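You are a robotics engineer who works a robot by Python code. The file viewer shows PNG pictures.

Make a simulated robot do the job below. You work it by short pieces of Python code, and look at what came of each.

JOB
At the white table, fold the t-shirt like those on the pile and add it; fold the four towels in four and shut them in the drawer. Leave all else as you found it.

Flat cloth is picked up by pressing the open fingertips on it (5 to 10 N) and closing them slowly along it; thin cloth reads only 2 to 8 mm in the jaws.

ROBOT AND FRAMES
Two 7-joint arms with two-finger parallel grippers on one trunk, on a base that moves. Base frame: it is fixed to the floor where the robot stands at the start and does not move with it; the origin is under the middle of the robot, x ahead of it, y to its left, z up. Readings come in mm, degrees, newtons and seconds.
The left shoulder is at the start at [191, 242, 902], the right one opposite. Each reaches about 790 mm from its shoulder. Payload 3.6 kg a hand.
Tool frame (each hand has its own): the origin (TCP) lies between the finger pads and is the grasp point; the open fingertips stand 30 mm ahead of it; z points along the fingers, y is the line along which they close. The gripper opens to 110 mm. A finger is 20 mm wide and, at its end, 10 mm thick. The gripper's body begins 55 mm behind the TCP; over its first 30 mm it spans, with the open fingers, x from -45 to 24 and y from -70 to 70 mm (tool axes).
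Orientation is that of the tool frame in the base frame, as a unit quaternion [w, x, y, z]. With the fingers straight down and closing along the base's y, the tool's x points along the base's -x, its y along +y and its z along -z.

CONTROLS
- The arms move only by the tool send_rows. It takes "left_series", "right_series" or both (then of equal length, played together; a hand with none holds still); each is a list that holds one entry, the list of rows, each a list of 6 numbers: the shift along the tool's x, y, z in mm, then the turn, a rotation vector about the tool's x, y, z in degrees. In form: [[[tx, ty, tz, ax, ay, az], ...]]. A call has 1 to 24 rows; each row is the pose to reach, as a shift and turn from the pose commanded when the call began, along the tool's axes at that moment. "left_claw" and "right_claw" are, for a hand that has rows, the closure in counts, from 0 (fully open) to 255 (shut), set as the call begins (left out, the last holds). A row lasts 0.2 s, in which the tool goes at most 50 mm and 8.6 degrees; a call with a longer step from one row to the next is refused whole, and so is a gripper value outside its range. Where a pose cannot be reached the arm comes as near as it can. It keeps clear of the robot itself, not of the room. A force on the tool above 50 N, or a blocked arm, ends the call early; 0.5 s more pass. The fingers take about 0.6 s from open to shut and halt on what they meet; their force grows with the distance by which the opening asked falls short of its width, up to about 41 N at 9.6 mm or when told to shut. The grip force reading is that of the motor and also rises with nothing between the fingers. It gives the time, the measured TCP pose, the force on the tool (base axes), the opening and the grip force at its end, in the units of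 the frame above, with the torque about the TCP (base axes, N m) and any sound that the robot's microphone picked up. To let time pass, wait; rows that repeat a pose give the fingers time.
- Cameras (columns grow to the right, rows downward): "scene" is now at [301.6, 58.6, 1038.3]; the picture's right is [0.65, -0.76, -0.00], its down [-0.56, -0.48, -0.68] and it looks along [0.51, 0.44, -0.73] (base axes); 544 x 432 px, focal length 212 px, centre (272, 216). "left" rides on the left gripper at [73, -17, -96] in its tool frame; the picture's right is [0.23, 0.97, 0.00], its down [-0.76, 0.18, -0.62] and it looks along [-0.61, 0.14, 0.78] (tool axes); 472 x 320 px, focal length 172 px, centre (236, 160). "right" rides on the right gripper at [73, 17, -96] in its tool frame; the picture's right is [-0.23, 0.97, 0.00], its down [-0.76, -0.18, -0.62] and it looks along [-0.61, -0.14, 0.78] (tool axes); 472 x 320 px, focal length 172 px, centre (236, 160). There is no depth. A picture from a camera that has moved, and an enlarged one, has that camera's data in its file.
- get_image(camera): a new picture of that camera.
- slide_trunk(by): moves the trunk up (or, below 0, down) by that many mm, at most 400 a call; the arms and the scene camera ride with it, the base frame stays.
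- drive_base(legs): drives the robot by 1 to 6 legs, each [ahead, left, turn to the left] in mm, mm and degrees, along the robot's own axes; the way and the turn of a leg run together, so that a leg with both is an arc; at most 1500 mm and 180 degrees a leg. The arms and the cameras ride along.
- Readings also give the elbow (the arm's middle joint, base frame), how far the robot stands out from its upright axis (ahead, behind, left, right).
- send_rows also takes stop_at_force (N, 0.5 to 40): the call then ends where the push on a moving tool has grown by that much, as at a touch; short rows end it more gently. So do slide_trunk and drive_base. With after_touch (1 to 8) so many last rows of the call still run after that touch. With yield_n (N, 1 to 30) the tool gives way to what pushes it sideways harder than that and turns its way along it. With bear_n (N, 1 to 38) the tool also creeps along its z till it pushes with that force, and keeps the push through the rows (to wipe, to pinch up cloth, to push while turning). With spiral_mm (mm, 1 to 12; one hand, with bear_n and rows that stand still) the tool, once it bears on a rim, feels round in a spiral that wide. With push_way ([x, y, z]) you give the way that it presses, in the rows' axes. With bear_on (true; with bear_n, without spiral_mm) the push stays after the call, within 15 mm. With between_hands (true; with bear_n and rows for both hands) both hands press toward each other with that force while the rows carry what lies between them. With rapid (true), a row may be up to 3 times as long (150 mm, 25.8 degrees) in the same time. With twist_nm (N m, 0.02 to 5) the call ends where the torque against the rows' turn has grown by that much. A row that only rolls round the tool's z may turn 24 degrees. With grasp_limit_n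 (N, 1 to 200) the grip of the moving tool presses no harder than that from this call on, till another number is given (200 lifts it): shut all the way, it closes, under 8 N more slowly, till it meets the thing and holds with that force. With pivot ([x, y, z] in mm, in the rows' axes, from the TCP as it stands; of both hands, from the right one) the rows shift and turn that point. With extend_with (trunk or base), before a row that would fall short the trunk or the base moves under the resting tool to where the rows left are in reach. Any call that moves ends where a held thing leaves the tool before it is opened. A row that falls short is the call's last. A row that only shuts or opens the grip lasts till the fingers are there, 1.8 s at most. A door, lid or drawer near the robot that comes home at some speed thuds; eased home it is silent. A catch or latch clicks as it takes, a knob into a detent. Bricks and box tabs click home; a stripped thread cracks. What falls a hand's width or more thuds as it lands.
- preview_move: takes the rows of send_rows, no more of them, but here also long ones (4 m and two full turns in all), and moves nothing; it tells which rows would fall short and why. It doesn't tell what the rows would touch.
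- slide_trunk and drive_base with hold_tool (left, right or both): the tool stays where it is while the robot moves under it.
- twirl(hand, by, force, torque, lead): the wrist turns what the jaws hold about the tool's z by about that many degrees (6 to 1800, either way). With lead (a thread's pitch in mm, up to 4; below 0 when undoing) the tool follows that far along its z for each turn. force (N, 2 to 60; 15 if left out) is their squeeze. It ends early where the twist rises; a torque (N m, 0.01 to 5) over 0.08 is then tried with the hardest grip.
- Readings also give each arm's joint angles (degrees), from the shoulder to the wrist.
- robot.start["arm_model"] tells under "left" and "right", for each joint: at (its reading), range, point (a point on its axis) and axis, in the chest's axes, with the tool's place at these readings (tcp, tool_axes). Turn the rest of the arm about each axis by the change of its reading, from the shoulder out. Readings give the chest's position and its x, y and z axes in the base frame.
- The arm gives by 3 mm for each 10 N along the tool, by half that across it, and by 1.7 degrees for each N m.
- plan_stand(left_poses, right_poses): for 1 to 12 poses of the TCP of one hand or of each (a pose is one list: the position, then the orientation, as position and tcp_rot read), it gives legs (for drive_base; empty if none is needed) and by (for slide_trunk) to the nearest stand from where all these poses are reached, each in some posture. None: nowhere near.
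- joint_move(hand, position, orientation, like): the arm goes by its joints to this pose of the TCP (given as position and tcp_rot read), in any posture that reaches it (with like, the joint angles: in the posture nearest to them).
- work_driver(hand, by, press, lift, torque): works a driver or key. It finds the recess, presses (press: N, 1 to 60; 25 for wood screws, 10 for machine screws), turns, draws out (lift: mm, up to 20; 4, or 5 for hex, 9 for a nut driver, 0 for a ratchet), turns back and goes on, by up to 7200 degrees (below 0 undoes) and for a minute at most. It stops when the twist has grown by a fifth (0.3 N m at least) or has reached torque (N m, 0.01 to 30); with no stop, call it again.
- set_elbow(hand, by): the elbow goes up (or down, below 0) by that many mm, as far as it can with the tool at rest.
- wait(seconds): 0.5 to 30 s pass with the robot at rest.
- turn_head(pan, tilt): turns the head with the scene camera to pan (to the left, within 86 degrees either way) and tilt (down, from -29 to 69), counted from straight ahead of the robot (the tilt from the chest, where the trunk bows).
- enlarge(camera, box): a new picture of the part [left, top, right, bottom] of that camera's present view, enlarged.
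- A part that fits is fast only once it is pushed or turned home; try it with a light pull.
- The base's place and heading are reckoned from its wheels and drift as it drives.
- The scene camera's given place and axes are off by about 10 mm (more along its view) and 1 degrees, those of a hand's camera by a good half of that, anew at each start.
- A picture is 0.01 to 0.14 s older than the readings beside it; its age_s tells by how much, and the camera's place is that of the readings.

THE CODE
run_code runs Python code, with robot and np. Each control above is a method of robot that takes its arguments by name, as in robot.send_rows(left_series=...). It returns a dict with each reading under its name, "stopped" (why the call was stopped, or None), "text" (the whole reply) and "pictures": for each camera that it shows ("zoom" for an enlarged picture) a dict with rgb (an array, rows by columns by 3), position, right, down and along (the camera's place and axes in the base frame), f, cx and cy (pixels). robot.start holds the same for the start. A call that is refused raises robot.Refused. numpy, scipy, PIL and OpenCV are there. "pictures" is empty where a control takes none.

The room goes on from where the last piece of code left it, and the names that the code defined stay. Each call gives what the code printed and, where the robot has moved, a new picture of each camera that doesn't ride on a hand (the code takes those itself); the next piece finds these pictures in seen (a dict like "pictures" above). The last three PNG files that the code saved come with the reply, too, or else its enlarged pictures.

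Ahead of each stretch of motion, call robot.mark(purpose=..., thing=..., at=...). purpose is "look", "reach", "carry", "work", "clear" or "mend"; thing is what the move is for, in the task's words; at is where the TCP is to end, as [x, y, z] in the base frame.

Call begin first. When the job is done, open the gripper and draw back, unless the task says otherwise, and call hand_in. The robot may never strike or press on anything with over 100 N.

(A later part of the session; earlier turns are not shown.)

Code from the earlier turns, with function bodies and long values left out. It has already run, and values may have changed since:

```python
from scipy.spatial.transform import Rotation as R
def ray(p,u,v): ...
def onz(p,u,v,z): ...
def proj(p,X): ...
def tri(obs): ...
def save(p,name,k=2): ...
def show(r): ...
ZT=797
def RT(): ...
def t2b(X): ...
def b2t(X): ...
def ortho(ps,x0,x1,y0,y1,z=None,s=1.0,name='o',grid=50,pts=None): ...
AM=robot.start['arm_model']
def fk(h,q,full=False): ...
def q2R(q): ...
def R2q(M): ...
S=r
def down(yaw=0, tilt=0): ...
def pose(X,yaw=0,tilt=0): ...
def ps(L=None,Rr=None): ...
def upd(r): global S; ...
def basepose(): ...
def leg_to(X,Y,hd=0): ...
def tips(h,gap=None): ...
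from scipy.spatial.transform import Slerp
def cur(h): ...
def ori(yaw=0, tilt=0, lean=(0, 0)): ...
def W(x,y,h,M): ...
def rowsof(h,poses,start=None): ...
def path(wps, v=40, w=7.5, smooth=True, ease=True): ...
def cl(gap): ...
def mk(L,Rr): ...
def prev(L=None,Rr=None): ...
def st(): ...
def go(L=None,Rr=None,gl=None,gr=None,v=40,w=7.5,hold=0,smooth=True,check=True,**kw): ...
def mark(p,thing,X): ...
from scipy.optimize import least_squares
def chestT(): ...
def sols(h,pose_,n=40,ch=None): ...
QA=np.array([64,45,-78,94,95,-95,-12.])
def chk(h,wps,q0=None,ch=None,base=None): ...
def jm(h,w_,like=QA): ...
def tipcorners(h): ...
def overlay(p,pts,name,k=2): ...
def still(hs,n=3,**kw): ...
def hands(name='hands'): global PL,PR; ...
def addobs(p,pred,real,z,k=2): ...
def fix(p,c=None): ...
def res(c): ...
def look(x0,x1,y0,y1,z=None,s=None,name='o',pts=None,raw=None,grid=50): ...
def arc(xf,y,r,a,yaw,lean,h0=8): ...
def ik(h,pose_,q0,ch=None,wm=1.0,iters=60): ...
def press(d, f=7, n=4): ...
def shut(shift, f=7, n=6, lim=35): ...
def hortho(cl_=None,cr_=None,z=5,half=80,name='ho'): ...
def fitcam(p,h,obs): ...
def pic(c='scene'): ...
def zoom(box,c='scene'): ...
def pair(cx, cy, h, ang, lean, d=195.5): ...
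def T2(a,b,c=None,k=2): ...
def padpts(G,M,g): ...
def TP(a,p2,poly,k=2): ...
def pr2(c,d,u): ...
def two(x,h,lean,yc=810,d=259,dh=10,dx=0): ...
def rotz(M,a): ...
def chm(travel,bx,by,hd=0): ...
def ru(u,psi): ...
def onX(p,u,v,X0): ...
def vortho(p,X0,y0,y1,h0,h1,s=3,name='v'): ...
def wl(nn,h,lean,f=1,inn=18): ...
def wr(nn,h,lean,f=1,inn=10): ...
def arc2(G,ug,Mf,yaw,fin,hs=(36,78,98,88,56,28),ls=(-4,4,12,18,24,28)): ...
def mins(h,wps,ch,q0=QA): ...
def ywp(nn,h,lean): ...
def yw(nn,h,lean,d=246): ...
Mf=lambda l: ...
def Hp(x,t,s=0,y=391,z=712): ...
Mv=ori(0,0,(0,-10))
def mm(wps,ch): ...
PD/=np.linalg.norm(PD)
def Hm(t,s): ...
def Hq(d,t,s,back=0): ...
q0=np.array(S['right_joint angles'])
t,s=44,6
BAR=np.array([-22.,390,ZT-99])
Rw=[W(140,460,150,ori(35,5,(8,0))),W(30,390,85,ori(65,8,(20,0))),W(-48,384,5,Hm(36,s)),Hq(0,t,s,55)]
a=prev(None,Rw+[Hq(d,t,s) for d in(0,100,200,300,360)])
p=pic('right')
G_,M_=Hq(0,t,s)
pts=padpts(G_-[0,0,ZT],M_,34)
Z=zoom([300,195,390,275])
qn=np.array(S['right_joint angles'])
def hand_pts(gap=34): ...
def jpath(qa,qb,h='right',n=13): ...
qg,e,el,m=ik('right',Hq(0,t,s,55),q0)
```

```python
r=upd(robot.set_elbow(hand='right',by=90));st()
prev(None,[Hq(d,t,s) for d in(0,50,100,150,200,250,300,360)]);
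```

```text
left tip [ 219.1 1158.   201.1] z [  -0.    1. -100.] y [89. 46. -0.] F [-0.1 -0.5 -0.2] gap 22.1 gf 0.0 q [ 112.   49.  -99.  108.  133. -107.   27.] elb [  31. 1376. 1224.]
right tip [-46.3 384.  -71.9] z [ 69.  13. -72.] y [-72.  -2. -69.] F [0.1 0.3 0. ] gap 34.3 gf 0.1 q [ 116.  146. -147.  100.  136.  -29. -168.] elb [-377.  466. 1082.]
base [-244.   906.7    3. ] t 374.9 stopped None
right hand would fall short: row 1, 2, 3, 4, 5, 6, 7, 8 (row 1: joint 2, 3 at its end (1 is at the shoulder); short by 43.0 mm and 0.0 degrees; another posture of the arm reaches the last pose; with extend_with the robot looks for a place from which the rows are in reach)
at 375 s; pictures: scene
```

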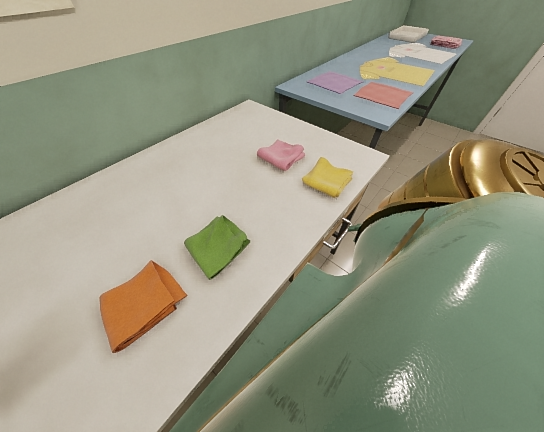

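```python
qn=np.array(S['right_joint angles'])
for pose in[(Hq(0,t,s,55)[0]+np.array([-65,0,15]),Hm(t,s)),Hq(0,t,s,140)]:
    qg,e,el,m=ik('right',pose,q0);print(np.round(pose[0]-[0,0,ZT]),np.round(qg),e)
    jpath(qn,qg,n=11)
```

```text
[-112.  385.  -58.] [ -12.   92.  -92.  100.   65.   79. -118.] 0.006254952554268608
0.0 tip [-47. 384. -72.] z [ 69.  12. -72.] maxX below top -27 maxY 420 elb [-377.  466. 1082.]
0.1 tip [-92. 310. -54.] z [ 57.  -7. -82.] maxX below top -70 maxY 371 elb [-371.  442. 1138.]
0.2 tip [-114.  250.  -24.] z [ 48. -24. -84.] maxX below top -90 maxY 341 elb [-351.  421. 1188.]
0.3 tip [-113.  208.    7.] z [ 45. -35. -82.] maxX below top -89 maxY 321 elb [-319.  404. 1226.]
0.4 tip [-95. 188.  27.] z [ 46. -41. -78.] maxX below top -119 maxY 314 elb [-280.  389. 1251.]
0.5 tip [-70. 189.  32.] z [ 51. -40. -76.] maxX below top None maxY 318 elb [-240.  377. 1261.]
0.6 tip [-49. 210.  20.] z [ 57. -33. -75.] maxX below top -69 maxY 332 elb [-202.  368. 1258.]
0.7 tip [-41. 246.  -2.] z [ 62. -22. -75.] maxX below top -23 maxY 352 elb [-171.  361. 1242.]
0.8 tip [-50. 291. -27.] z [ 65. -10. -75.] maxX below top -28 maxY 374 elb [-151.  356. 1219.]
0.9 tip [-75. 340. -47.] z [ 67.   3. -74.] maxX below top -53 maxY 397 elb [-143.  354. 1190.]
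1.0 tip [-112.  385.  -58.] z [ 69.  13. -72.] maxX below top -92 maxY 421 elb [-148.  354. 1162.]
[-106.  375.  -12.] [  -8.  101.  -98.  106.   62.   81. -116.] 0.006444122025596528
0.0 tip [-47. 384. -72.] z [ 69.  12. -72.] maxX below top -27 maxY 420 elb [-377.  466. 1082.]
0.1 tip [-94. 316. -56.] z [ 57.  -7. -82.] maxX below top -71 maxY 376 elb [-374.  445. 1136.]
0.2 tip [-120.  259.  -27.] z [ 49. -23. -84.] maxX below top -97 maxY 348 elb [-358.  427. 1185.]
0.3 tip [-125.  219.    5.] z [ 45. -35. -82.] maxX below top -101 maxY 330 elb [-331.  412. 1226.]
0.4 tip [-113.  197.   30.] z [ 46. -42. -78.] maxX below top None maxY 322 elb [-297.  398. 1255.]
0.5 tip [-93. 196.  43.] z [ 51. -42. -75.] maxX below top None maxY 324 elb [-259.  386. 1272.]
0.6 tip [-72. 212.  41.] z [ 57. -36. -74.] maxX below top None maxY 335 elb [-221.  377. 1276.]
0.7 tip [-61. 243.  28.] z [ 62. -25. -74.] maxX below top -83 maxY 352 elb [-187.  369. 1269.]
0.8 tip [-63. 284.  11.] z [ 66. -12. -74.] maxX below top -80 maxY 370 elb [-160.  363. 1253.]
0.9 tip [-78. 330.  -4.] z [ 68.   1. -74.] maxX below top -61 maxY 388 elb [-143.  359. 1231.]
1.0 tip [-106.  375.  -12.] z [ 69.  13. -72.] maxX below top -85 maxY 410 elb [-136.  356. 1205.]
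at 375 s; pictures: none, as the robot has not moved
```

```python
pose=Hq(0,t,s,140);p_,M_=pose
mark('mend','arm posture for the drawer handle',p_-[0,0,ZT])
r=upd(robot.joint_move(hand='right',position=[float(x) for x in t2b(p_-M_[:,2]*30)],orientation=R2q(RT()@M_),like=[float(x) for x in qg]));st()
def dprev(Rw,extra=[],v=40,w=7.5):
    P=path({'right':Rw},v,w)['right'];return prev(None,(P+extra)[:24])
dprev([Hq(0,t,s)],[Hq(d,t,s) for d in range(30,361,30)]);
```

```text
left tip [ 219.4 1158.2  200.6] z [  -1.    1. -100.] y [89. 46. -0.] F [-0.5 -0.4 -0.3] gap 22.1 gf 0.1 q [ 112.   49.  -99.  108.  132. -107.   27.] elb [  31. 1376. 1224.]
right tip [-105.4  374.7  -11.3] z [ 69.  13. -72.] y [-72.  -2. -69.] F [0.2 0.1 0.4] gap 34.3 gf 0.1 q [ -10.  100.  -97.  106.   62.   81. -116.] elb [-135.  356. 1206.]
base [-244.   906.7    3. ] t 378.9 stopped None
every row is in reach
at 379 s; pictures: scene
```

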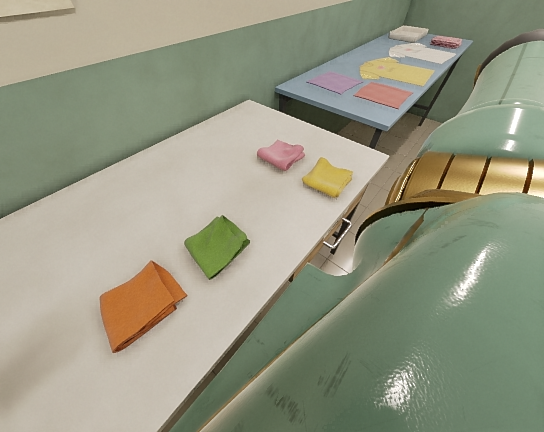

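```python
mark('reach','drawer handle',Hq(0,t,s)[0]-[0,0,ZT])
go(None,Hq(0,t,s,28),gr=28,v=38)
p=pic('right');G_,M_=Hq(0,t,s)
pts=padpts(G_-[0,0,ZT],M_,28);pts['barL']=t2b(BAR+[-1.5,50,0]);pts['bar']=t2b(BAR);pts['barR']=t2b(BAR+[1.5,-50,0])
overlay(p,pts,'ov')
r=go(None,Hq(0,t,s),v=14,stop_at_force=5);print(r['stopped']);st()
if not r['stopped']:
    still(['right'],2,right_claw=255,grasp_limit_n=40);st()
    p=pic('right');save(p,'r')
    prev(None,[Hq(d,t,s) for d in range(30,361,30)])
```

```text
None
left tip [ 219.3 1158.1  201.1] z [  -0.    1. -100.] y [89. 46. -0.] F [-0.1 -0.5 -0.2] gap 22.1 gf 0.1 q [ 112.   49.  -99.  108.  132. -107.   27.] elb [  31. 1376. 1224.]
right tip [  -9.4  392.4 -112. ] z [ 69.  13. -72.] y [-72.  -2. -69.] F [0.3 0.3 0.3] gap 28.3 gf 0.1 q [  -1.   87.  -83.   94.   75.   55. -109.] elb [-145.  358. 1132.]
base [-244.   906.7    3. ] t 381.9 stopped None
left tip [ 219.4 1158.5  200.9] z [  -0.    1. -100.] y [89. 46. -0.] F [ 0.1 -0.2 -0.3] gap 22.1 gf 0.0 q [ 112.   49.  -99.  108.  132. -107.   27.] elb [  31. 1376. 1224.]
right tip [  -8.2  392.3 -111.5] z [ 69.  12. -72.] y [-72.  -4. -70.] F [2.3 0.2 3.5] gap 11.7 gf 40.6 q [  -1.   87.  -83.   94.   75.   54. -110.] elb [-145.  358. 1132.]
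base [-244.   906.7    3. ] t 382.7 stopped None
every row is in reach
at 383 s; pictures: scene, ov.png, r.png
```

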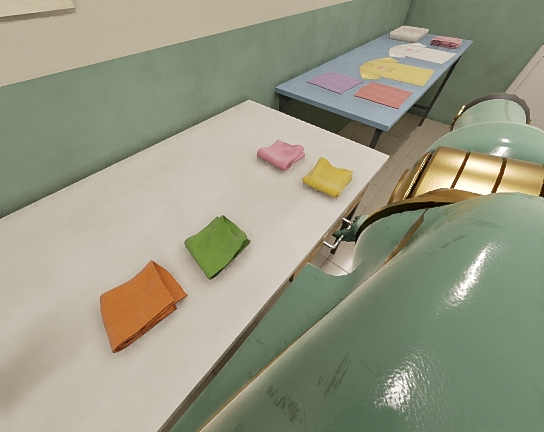

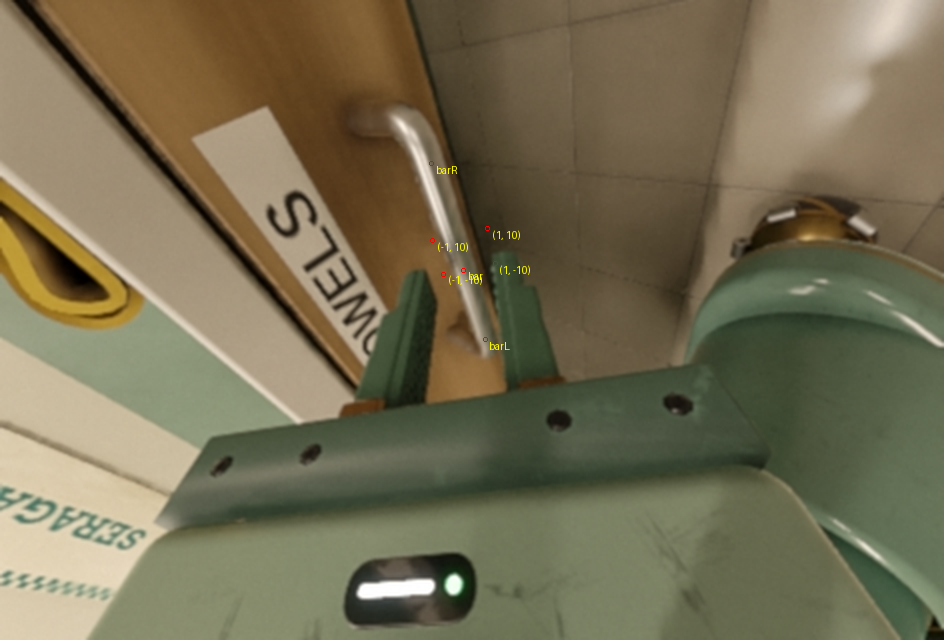

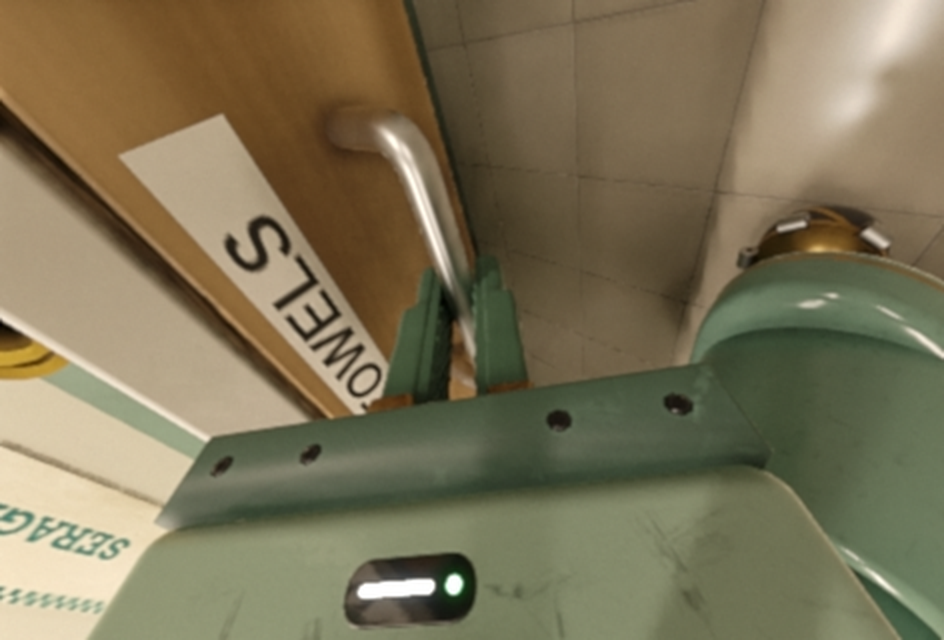

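```python
P0,MH=cur('right')
def pull(ds,**kw):
    p,M=cur('right');r=upd(robot.send_rows(right_series=[rowsof('right',[(p+PD*d,M) for d in ds])],**kw))
    p1,M1=cur('right');print('out',round((p1-P0)@PD,1),'off',np.round(p1-P0-PD*((p1-P0)@PD),1),'F',np.round(np.array(S['right_wrist_force'])@RT(),1),'gap',S['right_finger_gap'],r['stopped'],np.round(S['right_joint angles']));print([l for l in r['text'].split('\n') if not any(l.startswith(x) for x in('left_','right_','chest','head','stands','trunk','robot x'))]);return r
mark('work','drawer: pull it open',P0+PD*330-[0,0,ZT])
pull([3,8,16,28,44,62,82,102,122,142,160,174,180],yield_n=10)
p=pic('right');save(p,'r');Z=zoom([290,165,400,300]);save(Z,'z',2)
```

```text
out 175.7 off [-0.   0.2  1.9] F [10.5 -0.7  9.8] gap 11.7 None [ -20.   77.  -92.   82.   60.   90. -122.]
['t: 385.8', "right joints allow a turn about the tool's z of: [290.0, -50.0]"]
at 386 s; pictures: scene, r.png, z.png
```

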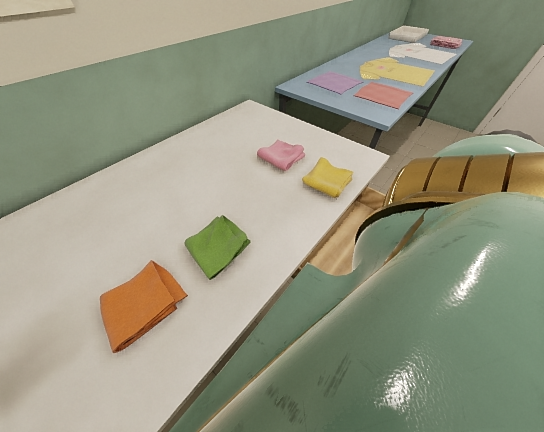

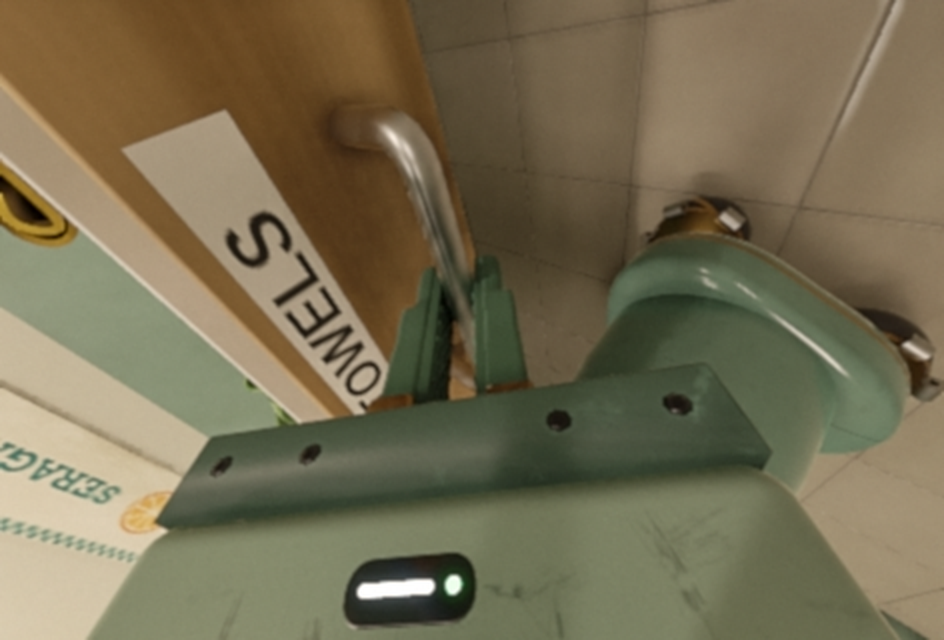

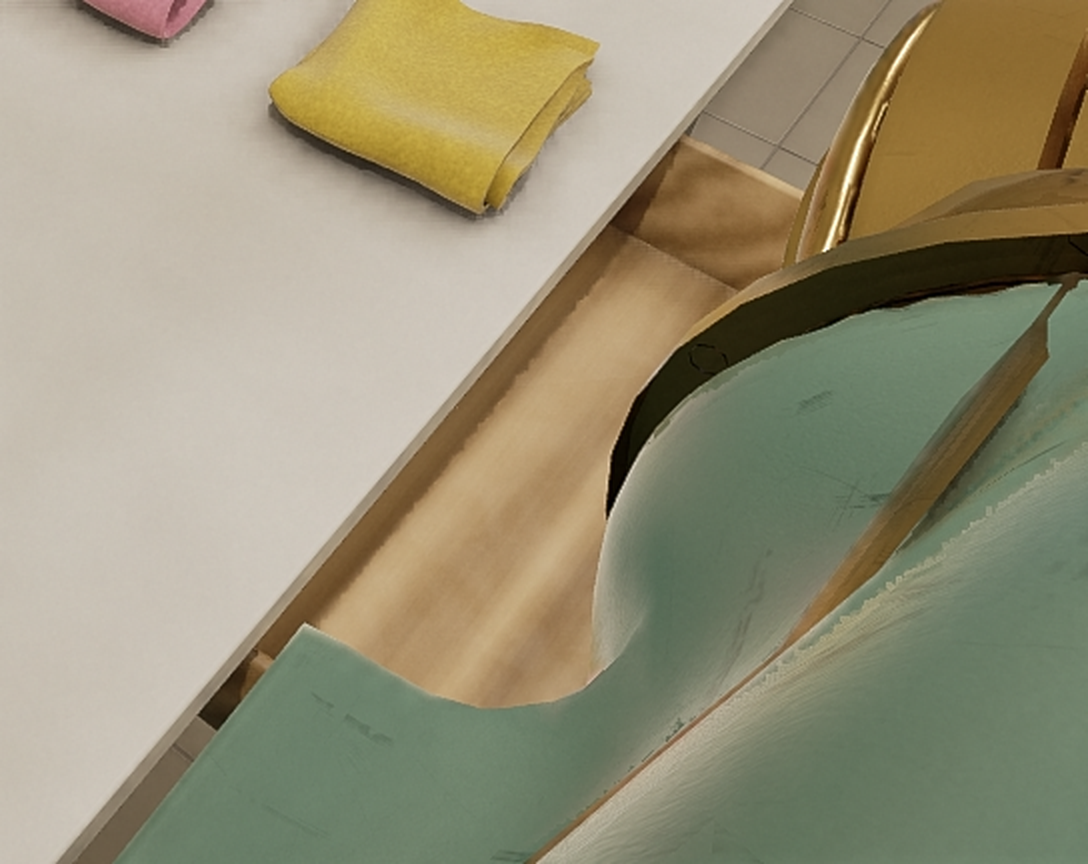

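```python
r=pull([20,40,60,80,100,120,140,160],yield_n=8,stop_at_force=12)
Z=zoom([290,165,400,300]);save(Z,'z',2);hands()
```

```text
out 336.3 off [-0.   0.9  3.3] F [10.9 -1.8  6.7] gap 11.7 None [ -37.   54.  -93.   48.   49.  114. -123.]
['t: 392.6', "right joints allow a turn about the tool's z of: [300.0, -50.0]"]
at 393 s; pictures: scene, z.png, hands.png
```

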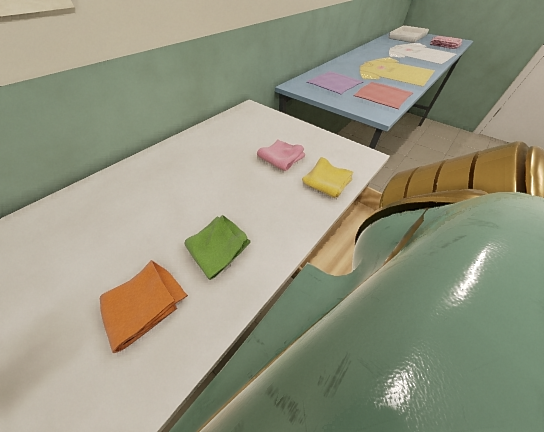

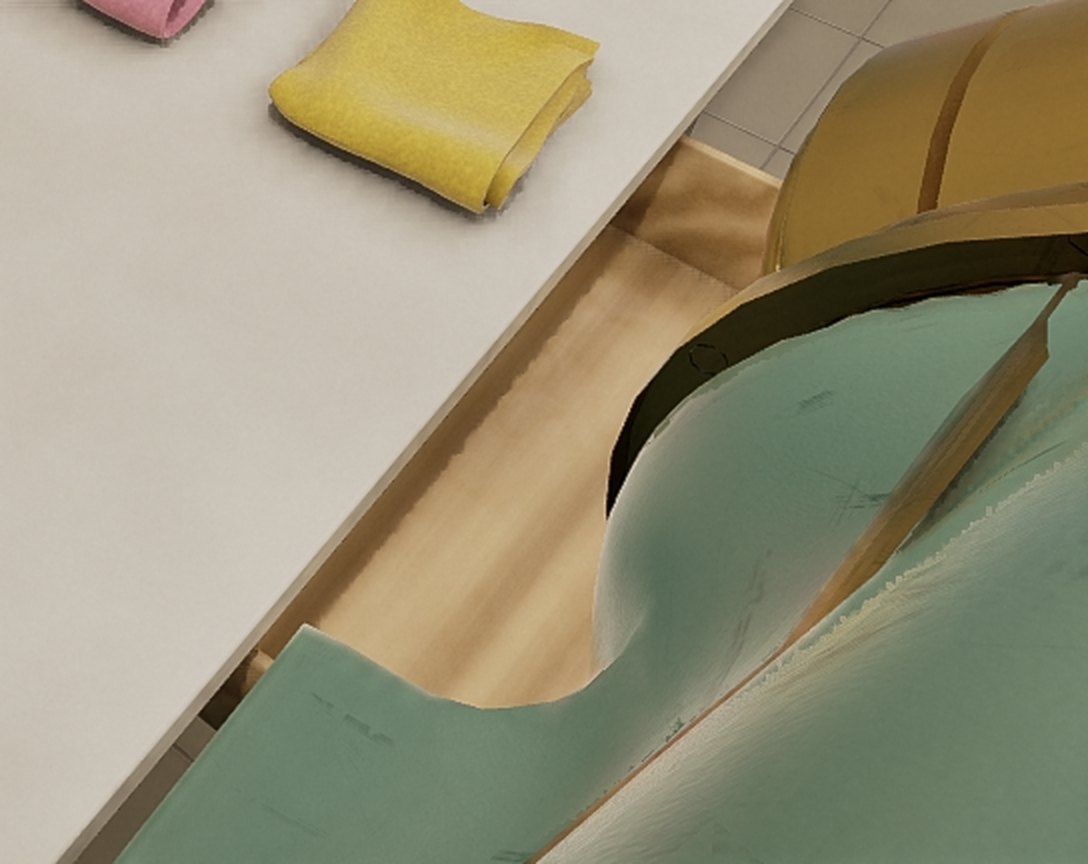

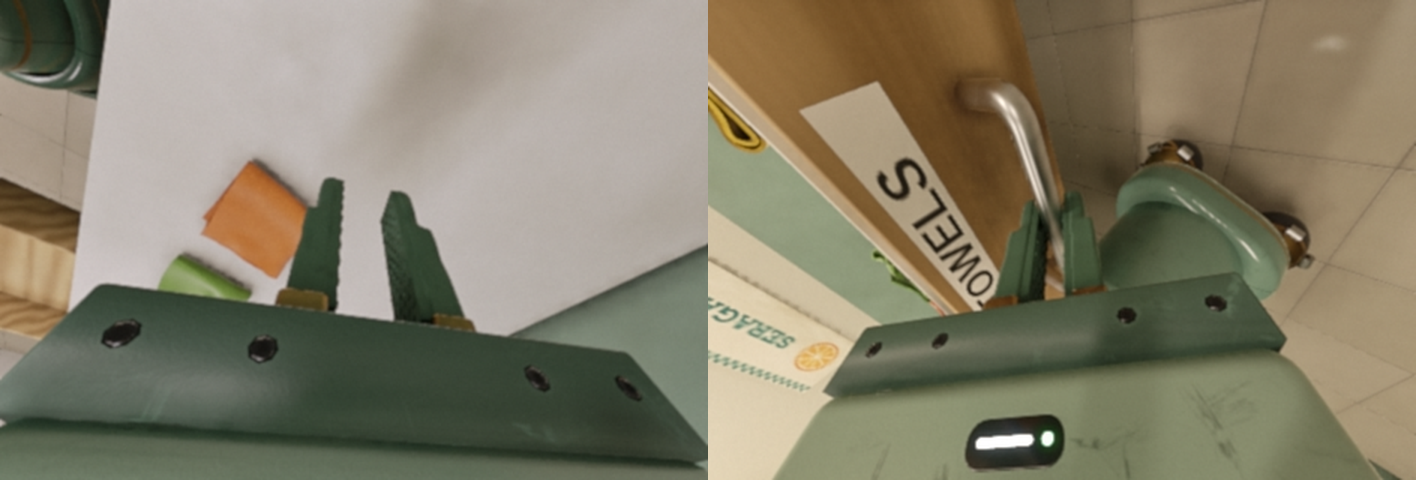

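```python
def trace(wps,q,ch=None,start=None,v=40,show=True,reg=0.03):
    # follow a path with small joint steps, as the controller roughly does
    cp,cM=chestT() if ch is None else ch
    rg=np.array(AM['right']['range']);mid=rg.mean(1);half=(rg[:,1]-rg[:,0])/2;q=np.array(q,float);prevp=start;out=[]
    for w_ in wps:
        n=1 if prevp is None else int(max(np.linalg.norm(w_[0]-prevp[0])/20,np.degrees(R.from_matrix(prevp[1].T@w_[1]).magnitude())/4))+1
        mm_=99;ee=0
        for i in range(n):
            if prevp is None: p,M=w_
            else:
                f=(i+1)/n;p=prevp[0]*(1-f)+w_[0]*f;M=Slerp([0,1],R.from_matrix([prevp[1],w_[1]]))(f).as_matrix()
            T=cM.T@(p-M[:,2]*30-cp);Mo=cM.T@M;qa=np.clip(q,rg[:,0]+.2,rg[:,1]-.2)
            def f_(q):
                t_,Ro=fk('right',q);x=(q-mid)/half
                return np.concatenate([t_-T,200*R.from_matrix(Ro@Mo.T).as_rotvec(),0.6*x**5,reg*(q-qa)])
            o=least_squares(f_,qa,bounds=(rg[:,0],rg[:,1]),max_nfev=25);q=o.x
            mm_=min(mm_,np.minimum(q-rg[:,0],rg[:,1]-q).min());ee=max(ee,np.linalg.norm(o.fun[:6]))
        prevp=w_;t_,Ro,pts,axs=fk('right',q,True)
        if show: print(np.round(w_[0]-[0,0,ZT]),'m',round(mm_),'e',round(ee),np.round(q),'elb',np.round(cM@pts[3]+cp))
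    return q
qpk,_,_,_=ik('right',W(350,350,5,Mv),q0);print(np.round(qpk))
print('pink -> back right');trace([W(350,350,5,Mv),W(300,300,170,ori(0)),W(-55,225,165,ori(0)),W(-55,235,0,ori(0)),W(-55,335,-100,Mv)],qpk)
qo,_,_,_=ik('right',W(230,1003,5,Mv),QA)
print('orange -> back left');trace([W(230,1003,5,Mv),W(230,930,170,ori(0)),W(200,560,160,ori(0)),W(60,440,160,ori(0)),W(-55,415,150,ori(0)),W(-55,425,0,ori(0)),W(-55,525,-100,Mv)],qo)
pR,MR_=cur('right');pw=(pR-MR_[:,2]*45,MR_);pu=(pw[0]+np.array([10,5,90]),MR_)
print('withdraw');qw=trace([(pR,MR_),pw,pu],S['right_joint angles'])
for like in(q0,[85,76,-64,122,-48,117,-110]):
    qg,e,el,m=ik('right',W(-100,380,130,ori(0)),like);print(np.round(qg),e,m)
    jpath(qw,qg,n=7)
```

```text
[ 73.  40. -54.  24.  82. -92.  12.]
pink -> back right
[350. 350.   5.] m 22 e 0 [ 73.  40. -54.  24.  82. -92.  12.] elb [  89.  497. 1082.]
[300. 300. 170.] m 28 e 0 [  83.   57.  -47.   39.  105. -126.   23.] elb [  44.  428. 1145.]
[-55. 225. 165.] m 21 e 0 [ 72. 126. -83.  94. 131. -88.  -5.] elb [-281.  391. 1253.]
[-55. 235.   0.] m 22 e 0 [  80.  113. -114.   88.  117.  -58.  -13.] elb [-239.  366. 1198.]
[ -55.  335. -100.] m 18 e 0 [  72.  100. -129.  106.   59.  -37.   46.] elb [-177.  355. 1176.]
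orange -> back left
[ 230. 1003.    5.] m 10 e 0 [  77.  -13.  -89.   55.  102. -113.  109.] elb [ 114.  780. 1065.]
[230. 930. 170.] m 13 e 0 [  95.   11.  -83.   90.  126. -118.  121.] elb [ 157.  651. 1159.]
[200. 560. 160.] m 27 e 0 [  88.   74.  -78.  115.  126. -114.   81.] elb [ -28.  382. 1163.]
[ 60. 440. 160.] m 15 e 0 [  88.  110.  -82.  129.  124. -104.   54.] elb [-218.  361. 1197.]
[-55. 415. 150.] m 6 e 0 [  92.  135.  -90.  138.  121. -100.   36.] elb [-342.  417. 1201.]
[-55. 425.   0.] m 6 e 0 [ 100.  126. -127.  130.   85.  -75.   34.] elb [-306.  393. 1157.]
[ -55.  525. -100.] m 0 e 0 [  72.   80. -137.  131.   41.  -69.  105.] elb [ -83.  367. 1125.]
withdraw
[-344.  383. -108.] m 29 e 0 [ -37.   54.  -93.   49.   49.  114. -123.] elb [-292.  423. 1035.]
[-376.  377.  -76.] m 24 e 0 [ -42.   53.  -93.   45.   45.  122. -126.] elb [-309.  427. 1046.]
[-366.  382.   14.] m 15 e 0 [ -51.   68.  -91.   70.   34.  134. -144.] elb [-267.  383. 1105.]
[ 65. 142. -91. 133. 114. -66.  10.] 0.02351844315335208 4.8938586647522015
0.0 tip [-366.  382.   14.] z [ 70.  13. -71.] maxX below top -383 maxY 419 elb [-267.  383. 1105.]
0.17 tip [-243.  377.  -57.] z [ 64.  23. -73.] maxX below top -221 maxY 402 elb [-194.  363. 1116.]
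0.33 tip [-132.  349.  -78.] z [ 55.  17. -82.] maxX below top -109 maxY 386 elb [-146.  354. 1164.]
0.5 tip [-54. 318. -50.] z [ 44.   3. -90.] maxX below top -28 maxY 383 elb [-139.  359. 1230.]
0.67 tip [-27. 306.  11.] z [ 30.  -8. -95.] maxX below top -38 maxY 399 elb [-177.  375. 1289.]
0.83 tip [-48. 328.  77.] z [ 14.  -8. -99.] maxX below top None maxY 423 elb [-249.  404. 1319.]
1.0 tip [-100.  380.  130.] z [  -0.    0. -100.] maxX below top None maxY 450 elb [-334.  443. 1305.]
[   7.  145.  -81.  139.  -92.    4. -170.] 26.678935613625978 2.0000000000017053
0.0 tip [-366.  382.   14.] z [ 70.  13. -71.] maxX below top -383 maxY 419 elb [-267.  383. 1105.]
0.17 tip [-310.  472.   21.] z [ 50.  66. -56.] maxX below top -318 maxY 487 elb [-201.  361. 1127.]
0.33 tip [-311.  516.   60.] z [  5.  92. -39.] maxX below top None maxY 527 elb [-146.  354. 1169.]
0.5 tip [-329.  493.   84.] z [-43.  80. -41.] maxX below top None maxY 504 elb [-108.  362. 1228.]
0.67 tip [-308.  428.   82.] z [-64.  42. -64.] maxX below top None maxY 477 elb [ -93.  384. 1295.]
0.83 tip [-221.  374.   83.] z [-44.   4. -90.] maxX below top None maxY 462 elb [-103.  419. 1361.]
1.0 tip [-100.  384.  118.] z [  2. -11. -99.] maxX below top None maxY 472 elb [-134.  466. 1416.]
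at 393 s; pictures: none, as the robot has not moved
```

```python
def tryp(Rw,q=None,pv=True):
    trace(Rw,S['right_joint angles'] if q is None else q,start=cur('right'))
    if pv: prev(None,Rw)
for y1,hh in[(330,60),(260,70),(400,50)]:
    print('---',y1,hh)
    Rw=[pw,W(-355,(377+y1)/2,15,ori(70,0,(35,0))),W(-200,y1,hh,ori(30,0,(15,0))),W(-60,y1,hh+10,ori(5,0,(5,0))),W(150,340,100,ori(0)),W(350,350,70,Mv),W(350,350,5,Mv)]
    tryp(Rw)
```

```text
--- 330 60
[-376.  377.  -76.] m 24 e 0 [ -42.   53.  -93.   45.   45.  122. -126.] elb [-309.  427. 1046.]
[-355.  354.   15.] m 22 e 0 [ -44.   77. -101.   83.   51.  122. -116.] elb [-223.  366. 1122.]
[-200.  330.   60.] m 24 e 0 [-40. 119. -89. 116.  69.  74. -45.] elb [ -47.  386. 1261.]
[-60. 330.  70.] m 4 e 0 [-44. 143. -68. 118.  70.  49.  17.] elb [  45.  466. 1310.]
[150. 340. 100.] m 0 e 0 [-36. 147. -39.  94.   4.  39. 112.] elb [  46.  492. 1340.]
[350. 350.  70.] m 0 e 7 [-66. 146.  -0.  46. -38.  61. 145.] elb [ 109.  505. 1217.]
[350. 350.   5.] m 0 e 36 [-66. 144.  -0.  57. -38.  43. 156.] elb [ 105.  498. 1216.]
right hand would fall short: row 6, 7 (row 6: joint 1, 2 at its end (1 is at the shoulder); short by 14.0 mm and 1.0 degrees; another posture of the arm reaches the last pose; with extend_with the robot looks for a place from which the rows are in reach)
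--- 260 70
[-376.  377.  -76.] m 24 e 0 [ -42.   53.  -93.   45.   45.  122. -126.] elb [-309.  427. 1046.]
[-355.  318.   15.] m 22 e 0 [ -44.   76. -102.   75.   52.  123. -108.] elb [-226.  367. 1120.]
[-200.  260.   70.] m 24 e 0 [-40. 116. -91. 100.  61.  78. -32.] elb [ -57.  379. 1251.]
[-60. 260.  80.] m 10 e 0 [-48. 137. -72. 102.  58.  59.  27.] elb [  37.  445. 1286.]
[150. 340. 100.] m 0 e 0 [-36. 147. -39.  94.   4.  39. 112.] elb [  46.  492. 1340.]
[350. 350.  70.] m 0 e 7 [-66. 146.  -0.  46. -38.  61. 145.] elb [ 109.  505. 1217.]
[350. 350.   5.] m 0 e 36 [-66. 144.  -0.  57. -38.  43. 156.] elb [ 105.  498. 1216.]
right hand would fall short: row 6, 7 (row 6: joint 1, 2 at its end (1 is at the shoulder); short by 14.0 mm and 1.0 degrees; another posture of the arm reaches the last pose; with extend_with the robot looks for a place from which the rows are in reach)
--- 400 50
[-376.  377.  -76.] m 24 e 0 [ -42.   53.  -93.   45.   45.  122. -126.] elb [-309.  427. 1046.]
[-355.  388.   15.] m 22 e 0 [ -44.   77. -101.   90.   50.  122. -122.] elb [-223.  366. 1122.]
[-200.  400.   50.] m 14 e 0 [-38. 119. -89. 130.  78.  72. -60.] elb [ -51.  384. 1262.]
[-60. 400.  60.] m 4 e 0 [-35. 143. -64. 132.  90.  35.   3.] elb [  24.  467. 1338.]
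[150. 340. 100.] m 0 e 0 [-35. 147. -38.  94.   3.  39. 113.] elb [  44.  490. 1341.]
[350. 350.  70.] m 0 e 7 [-66. 146.  -0.  46. -38.  61. 145.] elb [ 109.  505. 1217.]
[350. 350.   5.] m 0 e 36 [-66. 144.  -0.  57. -38.  43. 156.] elb [ 105.  498. 1216.]
right hand would fall short: row 6, 7 (row 6: joint 1, 2 at its end (1 is at the shoulder); short by 14.0 mm and 1.0 degrees; another posture of the arm reaches the last pose; with extend_with the robot looks for a place from which the rows are in reach)
at 393 s; pictures: scene
```

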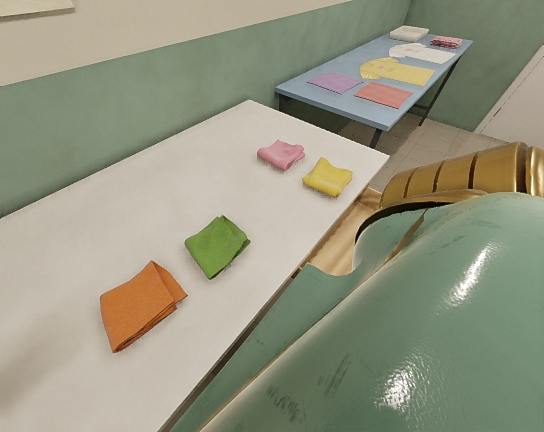

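```python
look1=[pw,W(-358,372,20,ori(70,0,(33,0))),W(-260,380,105,ori(40,0,(15,0)))]
qs=trace(look1,S['right_joint angles'],start=cur('right'))
for tgt in[W(300,360,130,ori(0)),W(335,355,90,ori(0,0,(0,-6)))]:
    qg,e,el,m=ik('right',tgt,qpk);print(np.round(qg),round(e),round(m));jpath(qs,qg,n=9)
```

```text
[-376.  377.  -76.] m 24 e 0 [ -42.   53.  -93.   45.   45.  122. -126.] elb [-309.  427. 1046.]
[-358.  372.   20.] m 22 e 0 [ -44.   78. -102.   88.   51.  121. -119.] elb [-217.  364. 1127.]
[-260.  380.  105.] m 20 e 0 [ -43.  115. -102.  124.   60.   92.  -74.] elb [ -60.  377. 1248.]
[  79.   64.  -63.   59.  116. -114.   34.] 0 48
0.0 tip [-260.  380.  105.] z [ 26.  -0. -97.] maxX below top None maxY 463 elb [ -60.  377. 1248.]
0.12 tip [-247.  386.   18.] z [ 23.  11. -97.] maxX below top -271 maxY 458 elb [-100.  365. 1238.]
0.25 tip [-200.  378.  -63.] z [ 19.  13. -97.] maxX below top -175 maxY 449 elb [-127.  357. 1213.]
0.38 tip [-120.  363. -122.] z [ 16.   9. -98.] maxX below top -56 maxY 438 elb [-138.  354. 1180.]
0.5 tip [ -20.  348. -145.] z [ 12.   3. -99.] maxX below top 44 maxY 429 elb [-131.  356. 1146.]
0.62 tip [  86.  340. -128.] z [   9.   -2. -100.] maxX below top 145 maxY 425 elb [-107.  363. 1119.]
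0.75 tip [181. 342. -70.] z [   5.   -3. -100.] maxX below top 206 maxY 425 elb [ -70.  374. 1106.]
0.88 tip [254. 351.  19.] z [   2.   -2. -100.] maxX below top None maxY 426 elb [ -27.  389. 1111.]
1.0 tip [300. 360. 130.] z [   0.   -0. -100.] maxX below top None maxY 430 elb [  15.  408. 1135.]
[  76.   53.  -57.   47.  100. -110.   28.] 0 45
0.0 tip [-260.  380.  105.] z [ 26.  -0. -97.] maxX below top None maxY 463 elb [ -60.  377. 1248.]
0.12 tip [-246.  389.   12.] z [ 25.  14. -96.] maxX below top -235 maxY 458 elb [-103.  363. 1232.]
0.25 tip [-195.  382.  -76.] z [ 22.  17. -96.] maxX below top -169 maxY 448 elb [-131.  356. 1199.]
0.38 tip [-107.  363. -142.] z [ 20.  11. -97.] maxX below top -44 maxY 435 elb [-140.  355. 1158.]
0.5 tip [   5.  341. -169.] z [ 19.   0. -98.] maxX below top 67 maxY 424 elb [-127.  361. 1118.]
0.62 tip [ 119.  325. -153.] z [ 16. -10. -98.] maxX below top 177 maxY 424 elb [ -95.  374. 1087.]
0.75 tip [218. 322. -97.] z [ 12. -15. -98.] maxX below top 271 maxY 426 elb [ -49.  392. 1073.]
0.88 tip [291. 334. -13.] z [  6. -14. -99.] maxX below top 304 maxY 431 elb [   4.  416. 1080.]
1.0 tip [335. 355.  90.] z [  0. -10. -99.] maxX below top None maxY 441 elb [  53.  443. 1111.]
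at 393 s; pictures: none, as the robot has not moved
```

```python
pR,MR_=cur('right');PH_open=pR.copy();pw=(pR-MR_[:,2]*42,MR_)
look1=[pw,W(-358,372,20,ori(68,0,(33,0))),W(-255,365,150,ori(20,0,(8,0)))]
trace(look1,S['right_joint angles'],start=cur('right'))
a=dprev(look1);assert 'every row' in a['text']
mark('clear','drawer handle',(-255,365,150))
still(['right'],1,right_claw=cl(30))
go(None,look1[:1],v=30);PA=pic('right')
go(None,look1[1:],v=40);st()
PB=pic('right');save(PB,'rb');hands()
```

```text
[-374.  378.  -79.] m 24 e 0 [ -42.   53.  -93.   46.   45.  121. -126.] elb [-307.  427. 1046.]
[-358.  372.   20.] m 22 e 0 [ -43.   78. -102.   88.   51.  121. -117.] elb [-217.  364. 1126.]
[-255.  365.  150.] m 19 e 0 [ -47.  125. -105.  125.   56.   90.  -45.] elb [ -19.  401. 1270.]
every row is in reach
left tip [ 219.5 1158.4  200.8] z [  -0.    1. -100.] y [89. 46. -0.] F [-0.2 -0.3  0.1] gap 22.1 gf 0.2 q [ 112.   49.  -99.  108.  132. -107.   27.] elb [  31. 1376. 1224.]
right tip [-255.3  365.   149.8] z [ 14.   0. -99.] y [-34.  94.  -5.] F [0.1 0.3 0.5] gap 30.6 gf 0.1 q [ -49.  124. -104.  125.   56.   92.  -46.] elb [ -17.  400. 1264.]
base [-244.   906.7    2.9] t 398.2 stopped None
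at 398 s; pictures: scene, rb.png, hands.png
```

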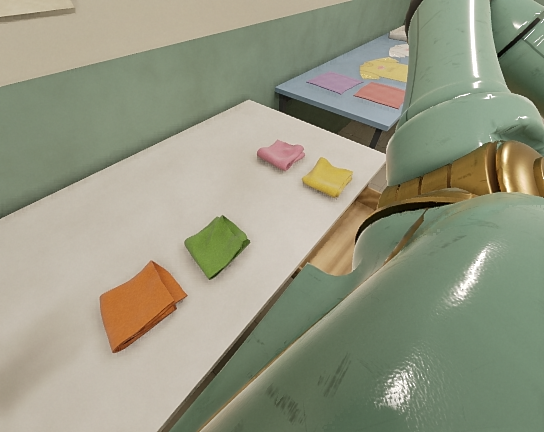

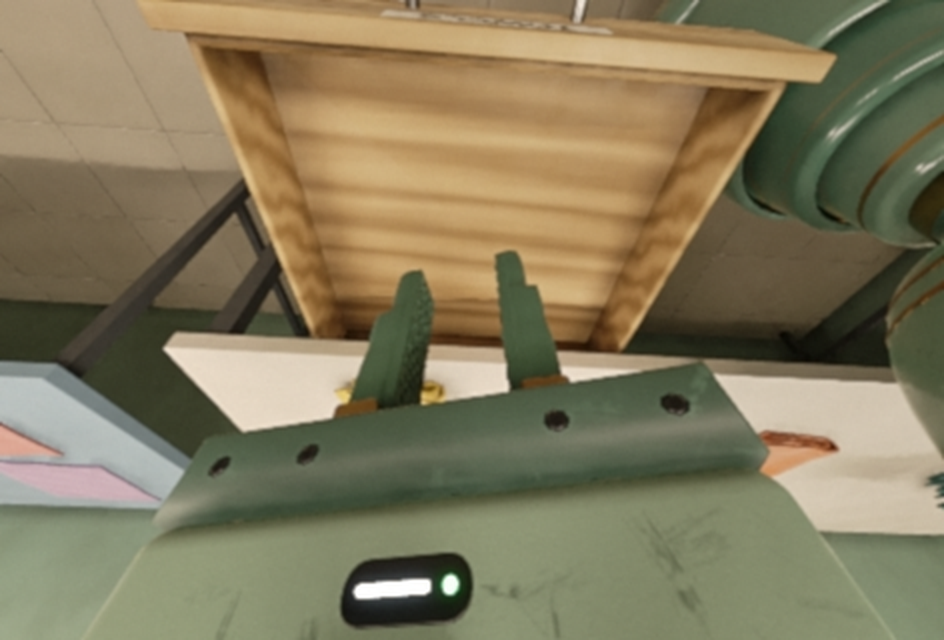

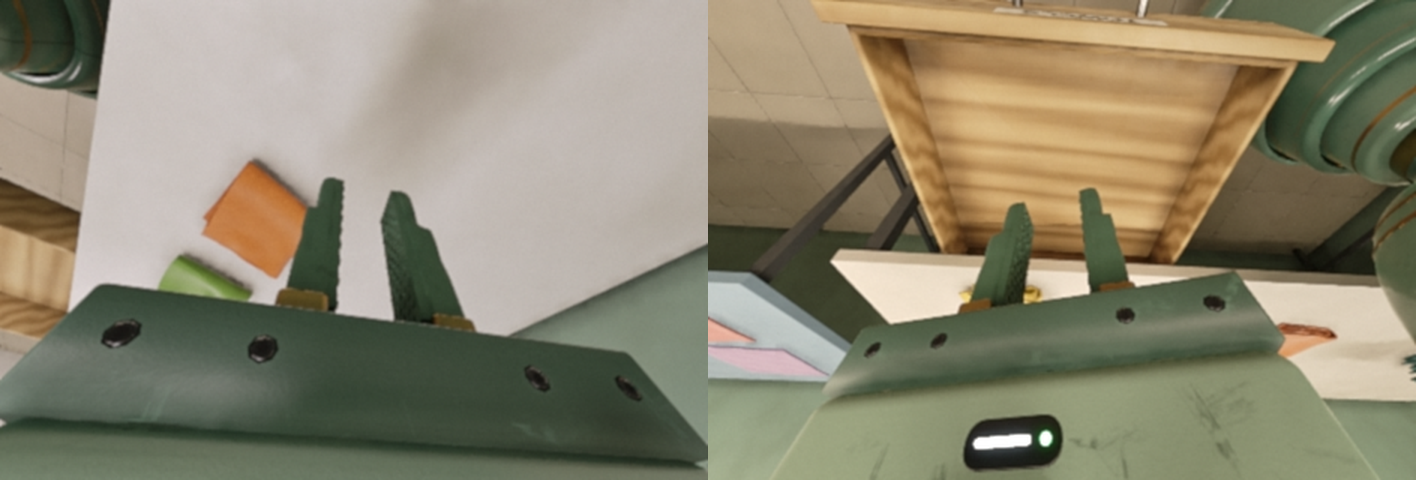

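```python
Z=zoom([290,165,400,300]);save(Z,'z',2)
ZB=zoom([60,0,430,190],'right');save(ZB,'zb',2.5)
print('right floor edge',TP((Z,640,240),PB,[(262,55),(345,330)]))
print('right top edge',TP((Z,710,155),PB,[(200,45),(318,335)]))
for h in(-120,-140,-160):
    print(h,[np.round(b2t(onz(PB,u/2,v/2,ZT+h))[:2]) for u,v in[(262,55),(706,88),(345,328),(590,343)]])
for h in(-30,-45,-60):
    print(h,[np.round(b2t(onz(PB,u/2,v/2,ZT+h))[:2]) for u,v in[(200,45),(770,92),(318,335),(612,350),(152,28),(822,82),(836,56)]])
```

```text
right floor edge (array([  15.9,  182.3, -126.7]), array([0.5, 0.5]), array([332.2, 287.7]))
right top edge (array([  1.9, 181.1, -43.8]), array([0.8, 0.8]), array([311.9, 320.1]))
-120 [array([-271.,  171.]), array([-295.,  585.]), array([101., 190.]), array([ 84., 613.])]
-140 [array([-266.,  161.]), array([-291.,  597.]), array([124., 182.]), array([107., 626.])]
-160 [array([-262.,  151.]), array([-288.,  608.]), array([147., 173.]), array([130., 639.])]
-30 [array([-291.,  173.]), array([-312.,  580.]), array([ 14., 191.]), array([ -7., 589.]), array([-297.,  145.]), array([-322.,  613.]), array([-337.,  610.])]
-45 [array([-288.,  164.]), array([-309.,  591.]), array([ 33., 183.]), array([ 11., 601.]), array([-294.,  135.]), array([-320.,  625.]), array([-336.,  622.])]
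-60 [array([-284.,  155.]), array([-307.,  603.]), array([ 51., 174.]), array([ 28., 613.]), array([-291.,  124.]), array([-318.,  638.]), array([-335.,  635.])]
at 398 s; pictures: z.png, zb.png
```

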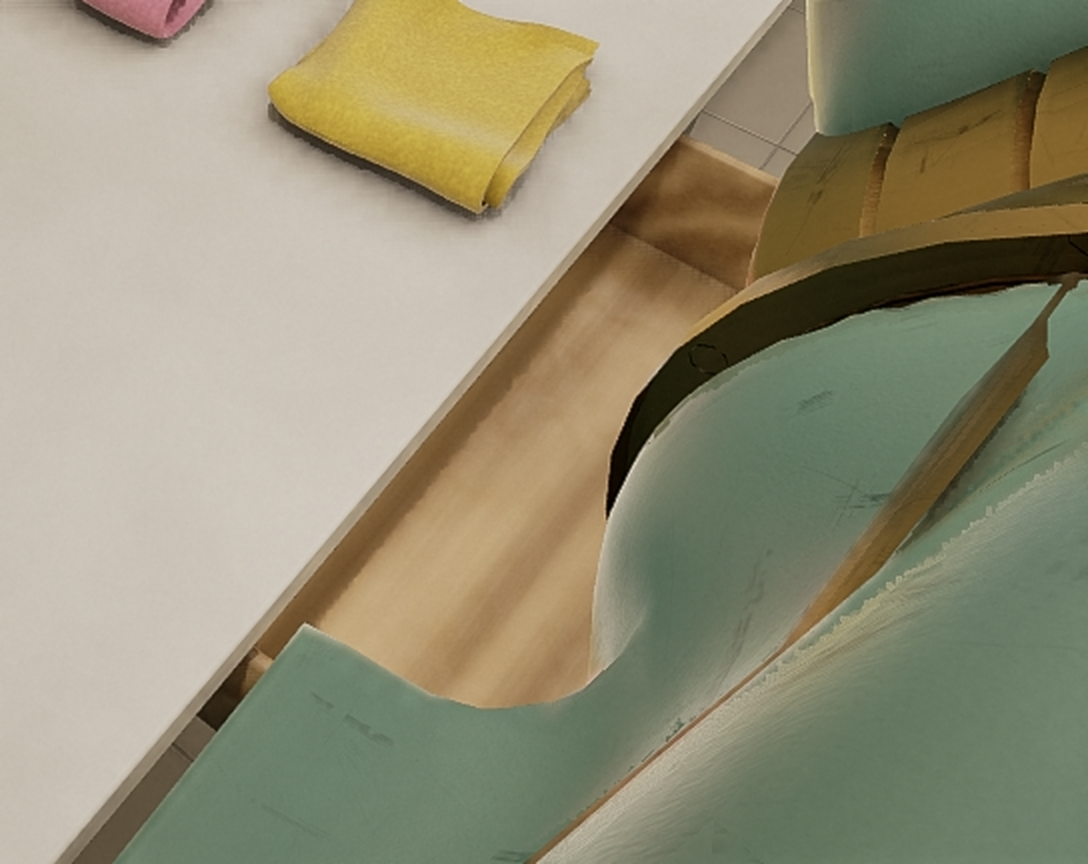

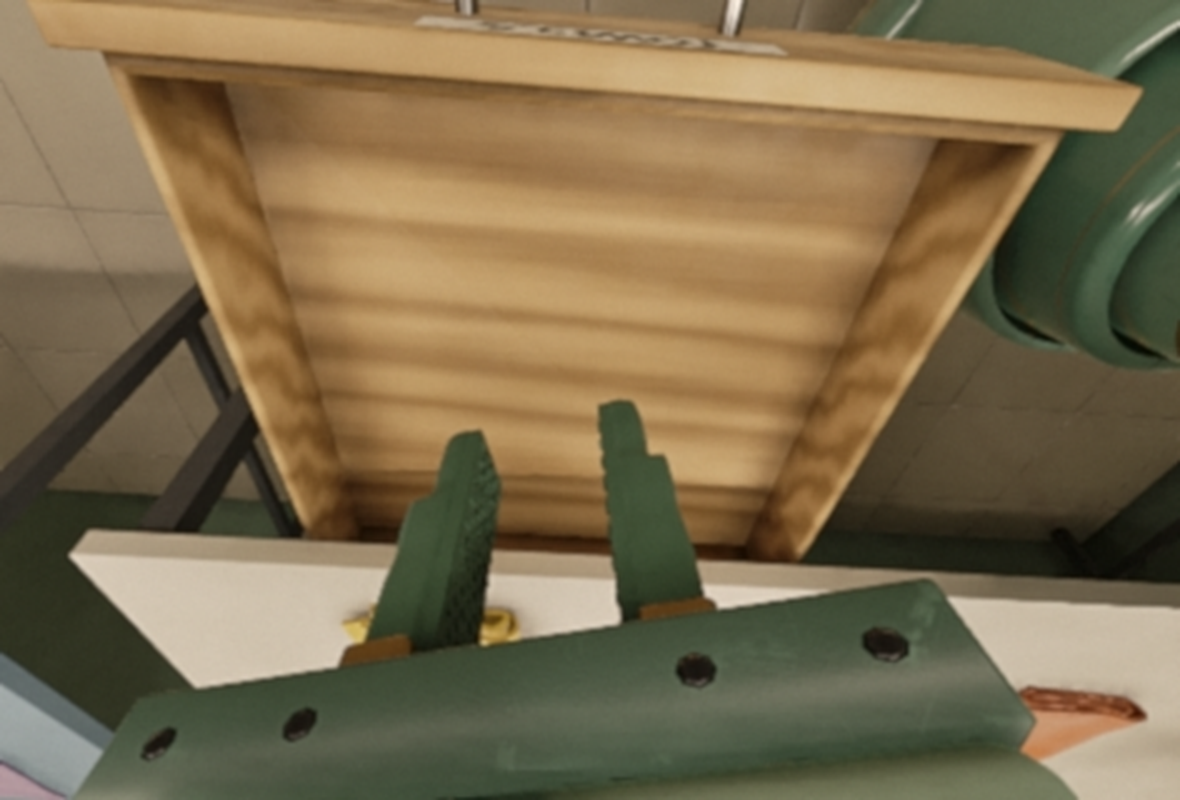

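```python
tgt=W(325,352,150,ori(0,0,(0,-4)));qg,e,el,m=ik('right',tgt,qpk);print(np.round(qg),e,m)
mark('reach','pink towel: folded edge',(350,350,5))
p_,M_=tgt
try:
    r=upd(robot.joint_move(hand='right',position=[float(x) for x in t2b(p_-M_[:,2]*30)],orientation=R2q(RT()@M_),like=[float(x) for x in qg]));print(r['text'][-400:])
except robot.Refused as ex: print('refused',ex)
st();hands()
```

```text
[  81.   56.  -56.   51.  108. -121.   34.] 0.02475240958611124 43.0619761164516
e: 0.0
right_joint angles: [79.8, 56.3, -53.1, 51.2, 106.8, -122.4, 34.5]
right_elbow: [617.0, 350.9, 1131.1]
trunk travel left (down, up): [-294.0, 469.0]
robot x, y, heading: [221.4, 743.2, 17.1]
stands out: [600.0, 310.0, 530.0, 630.0]
chest position: [276.3, 758.0, 1180.2]
chest axes: [[0.9451, 0.2881, -0.1539], [-0.2916, 0.9565, 0.0001], [0.1473, 0.0448, 0.9881]]
head pan, tilt: [-50.0, 52.0]
left tip [ 219.4 1158.5  200.9] z [  -0.    1. -100.] y [89. 46. -0.] F [-0.2 -0.7 -0.1] gap 22.1 gf 0.1 q [ 112.   49.  -99.  108.  132. -107.   27.] elb [  31. 1376. 1224.]
right tip [324.9 351.8 150.2] z [   0.   -7. -100.] y [  0. 100.  -7.] F [0.2 0.3 0.3] gap 30.6 gf 0.0 q [  80.   56.  -53.   51.  107. -122.   34.] elb [  44.  430. 1131.]
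base [-244.   906.7    3. ] t 403.9 stopped None
at 404 s; pictures: scene, hands.png
```

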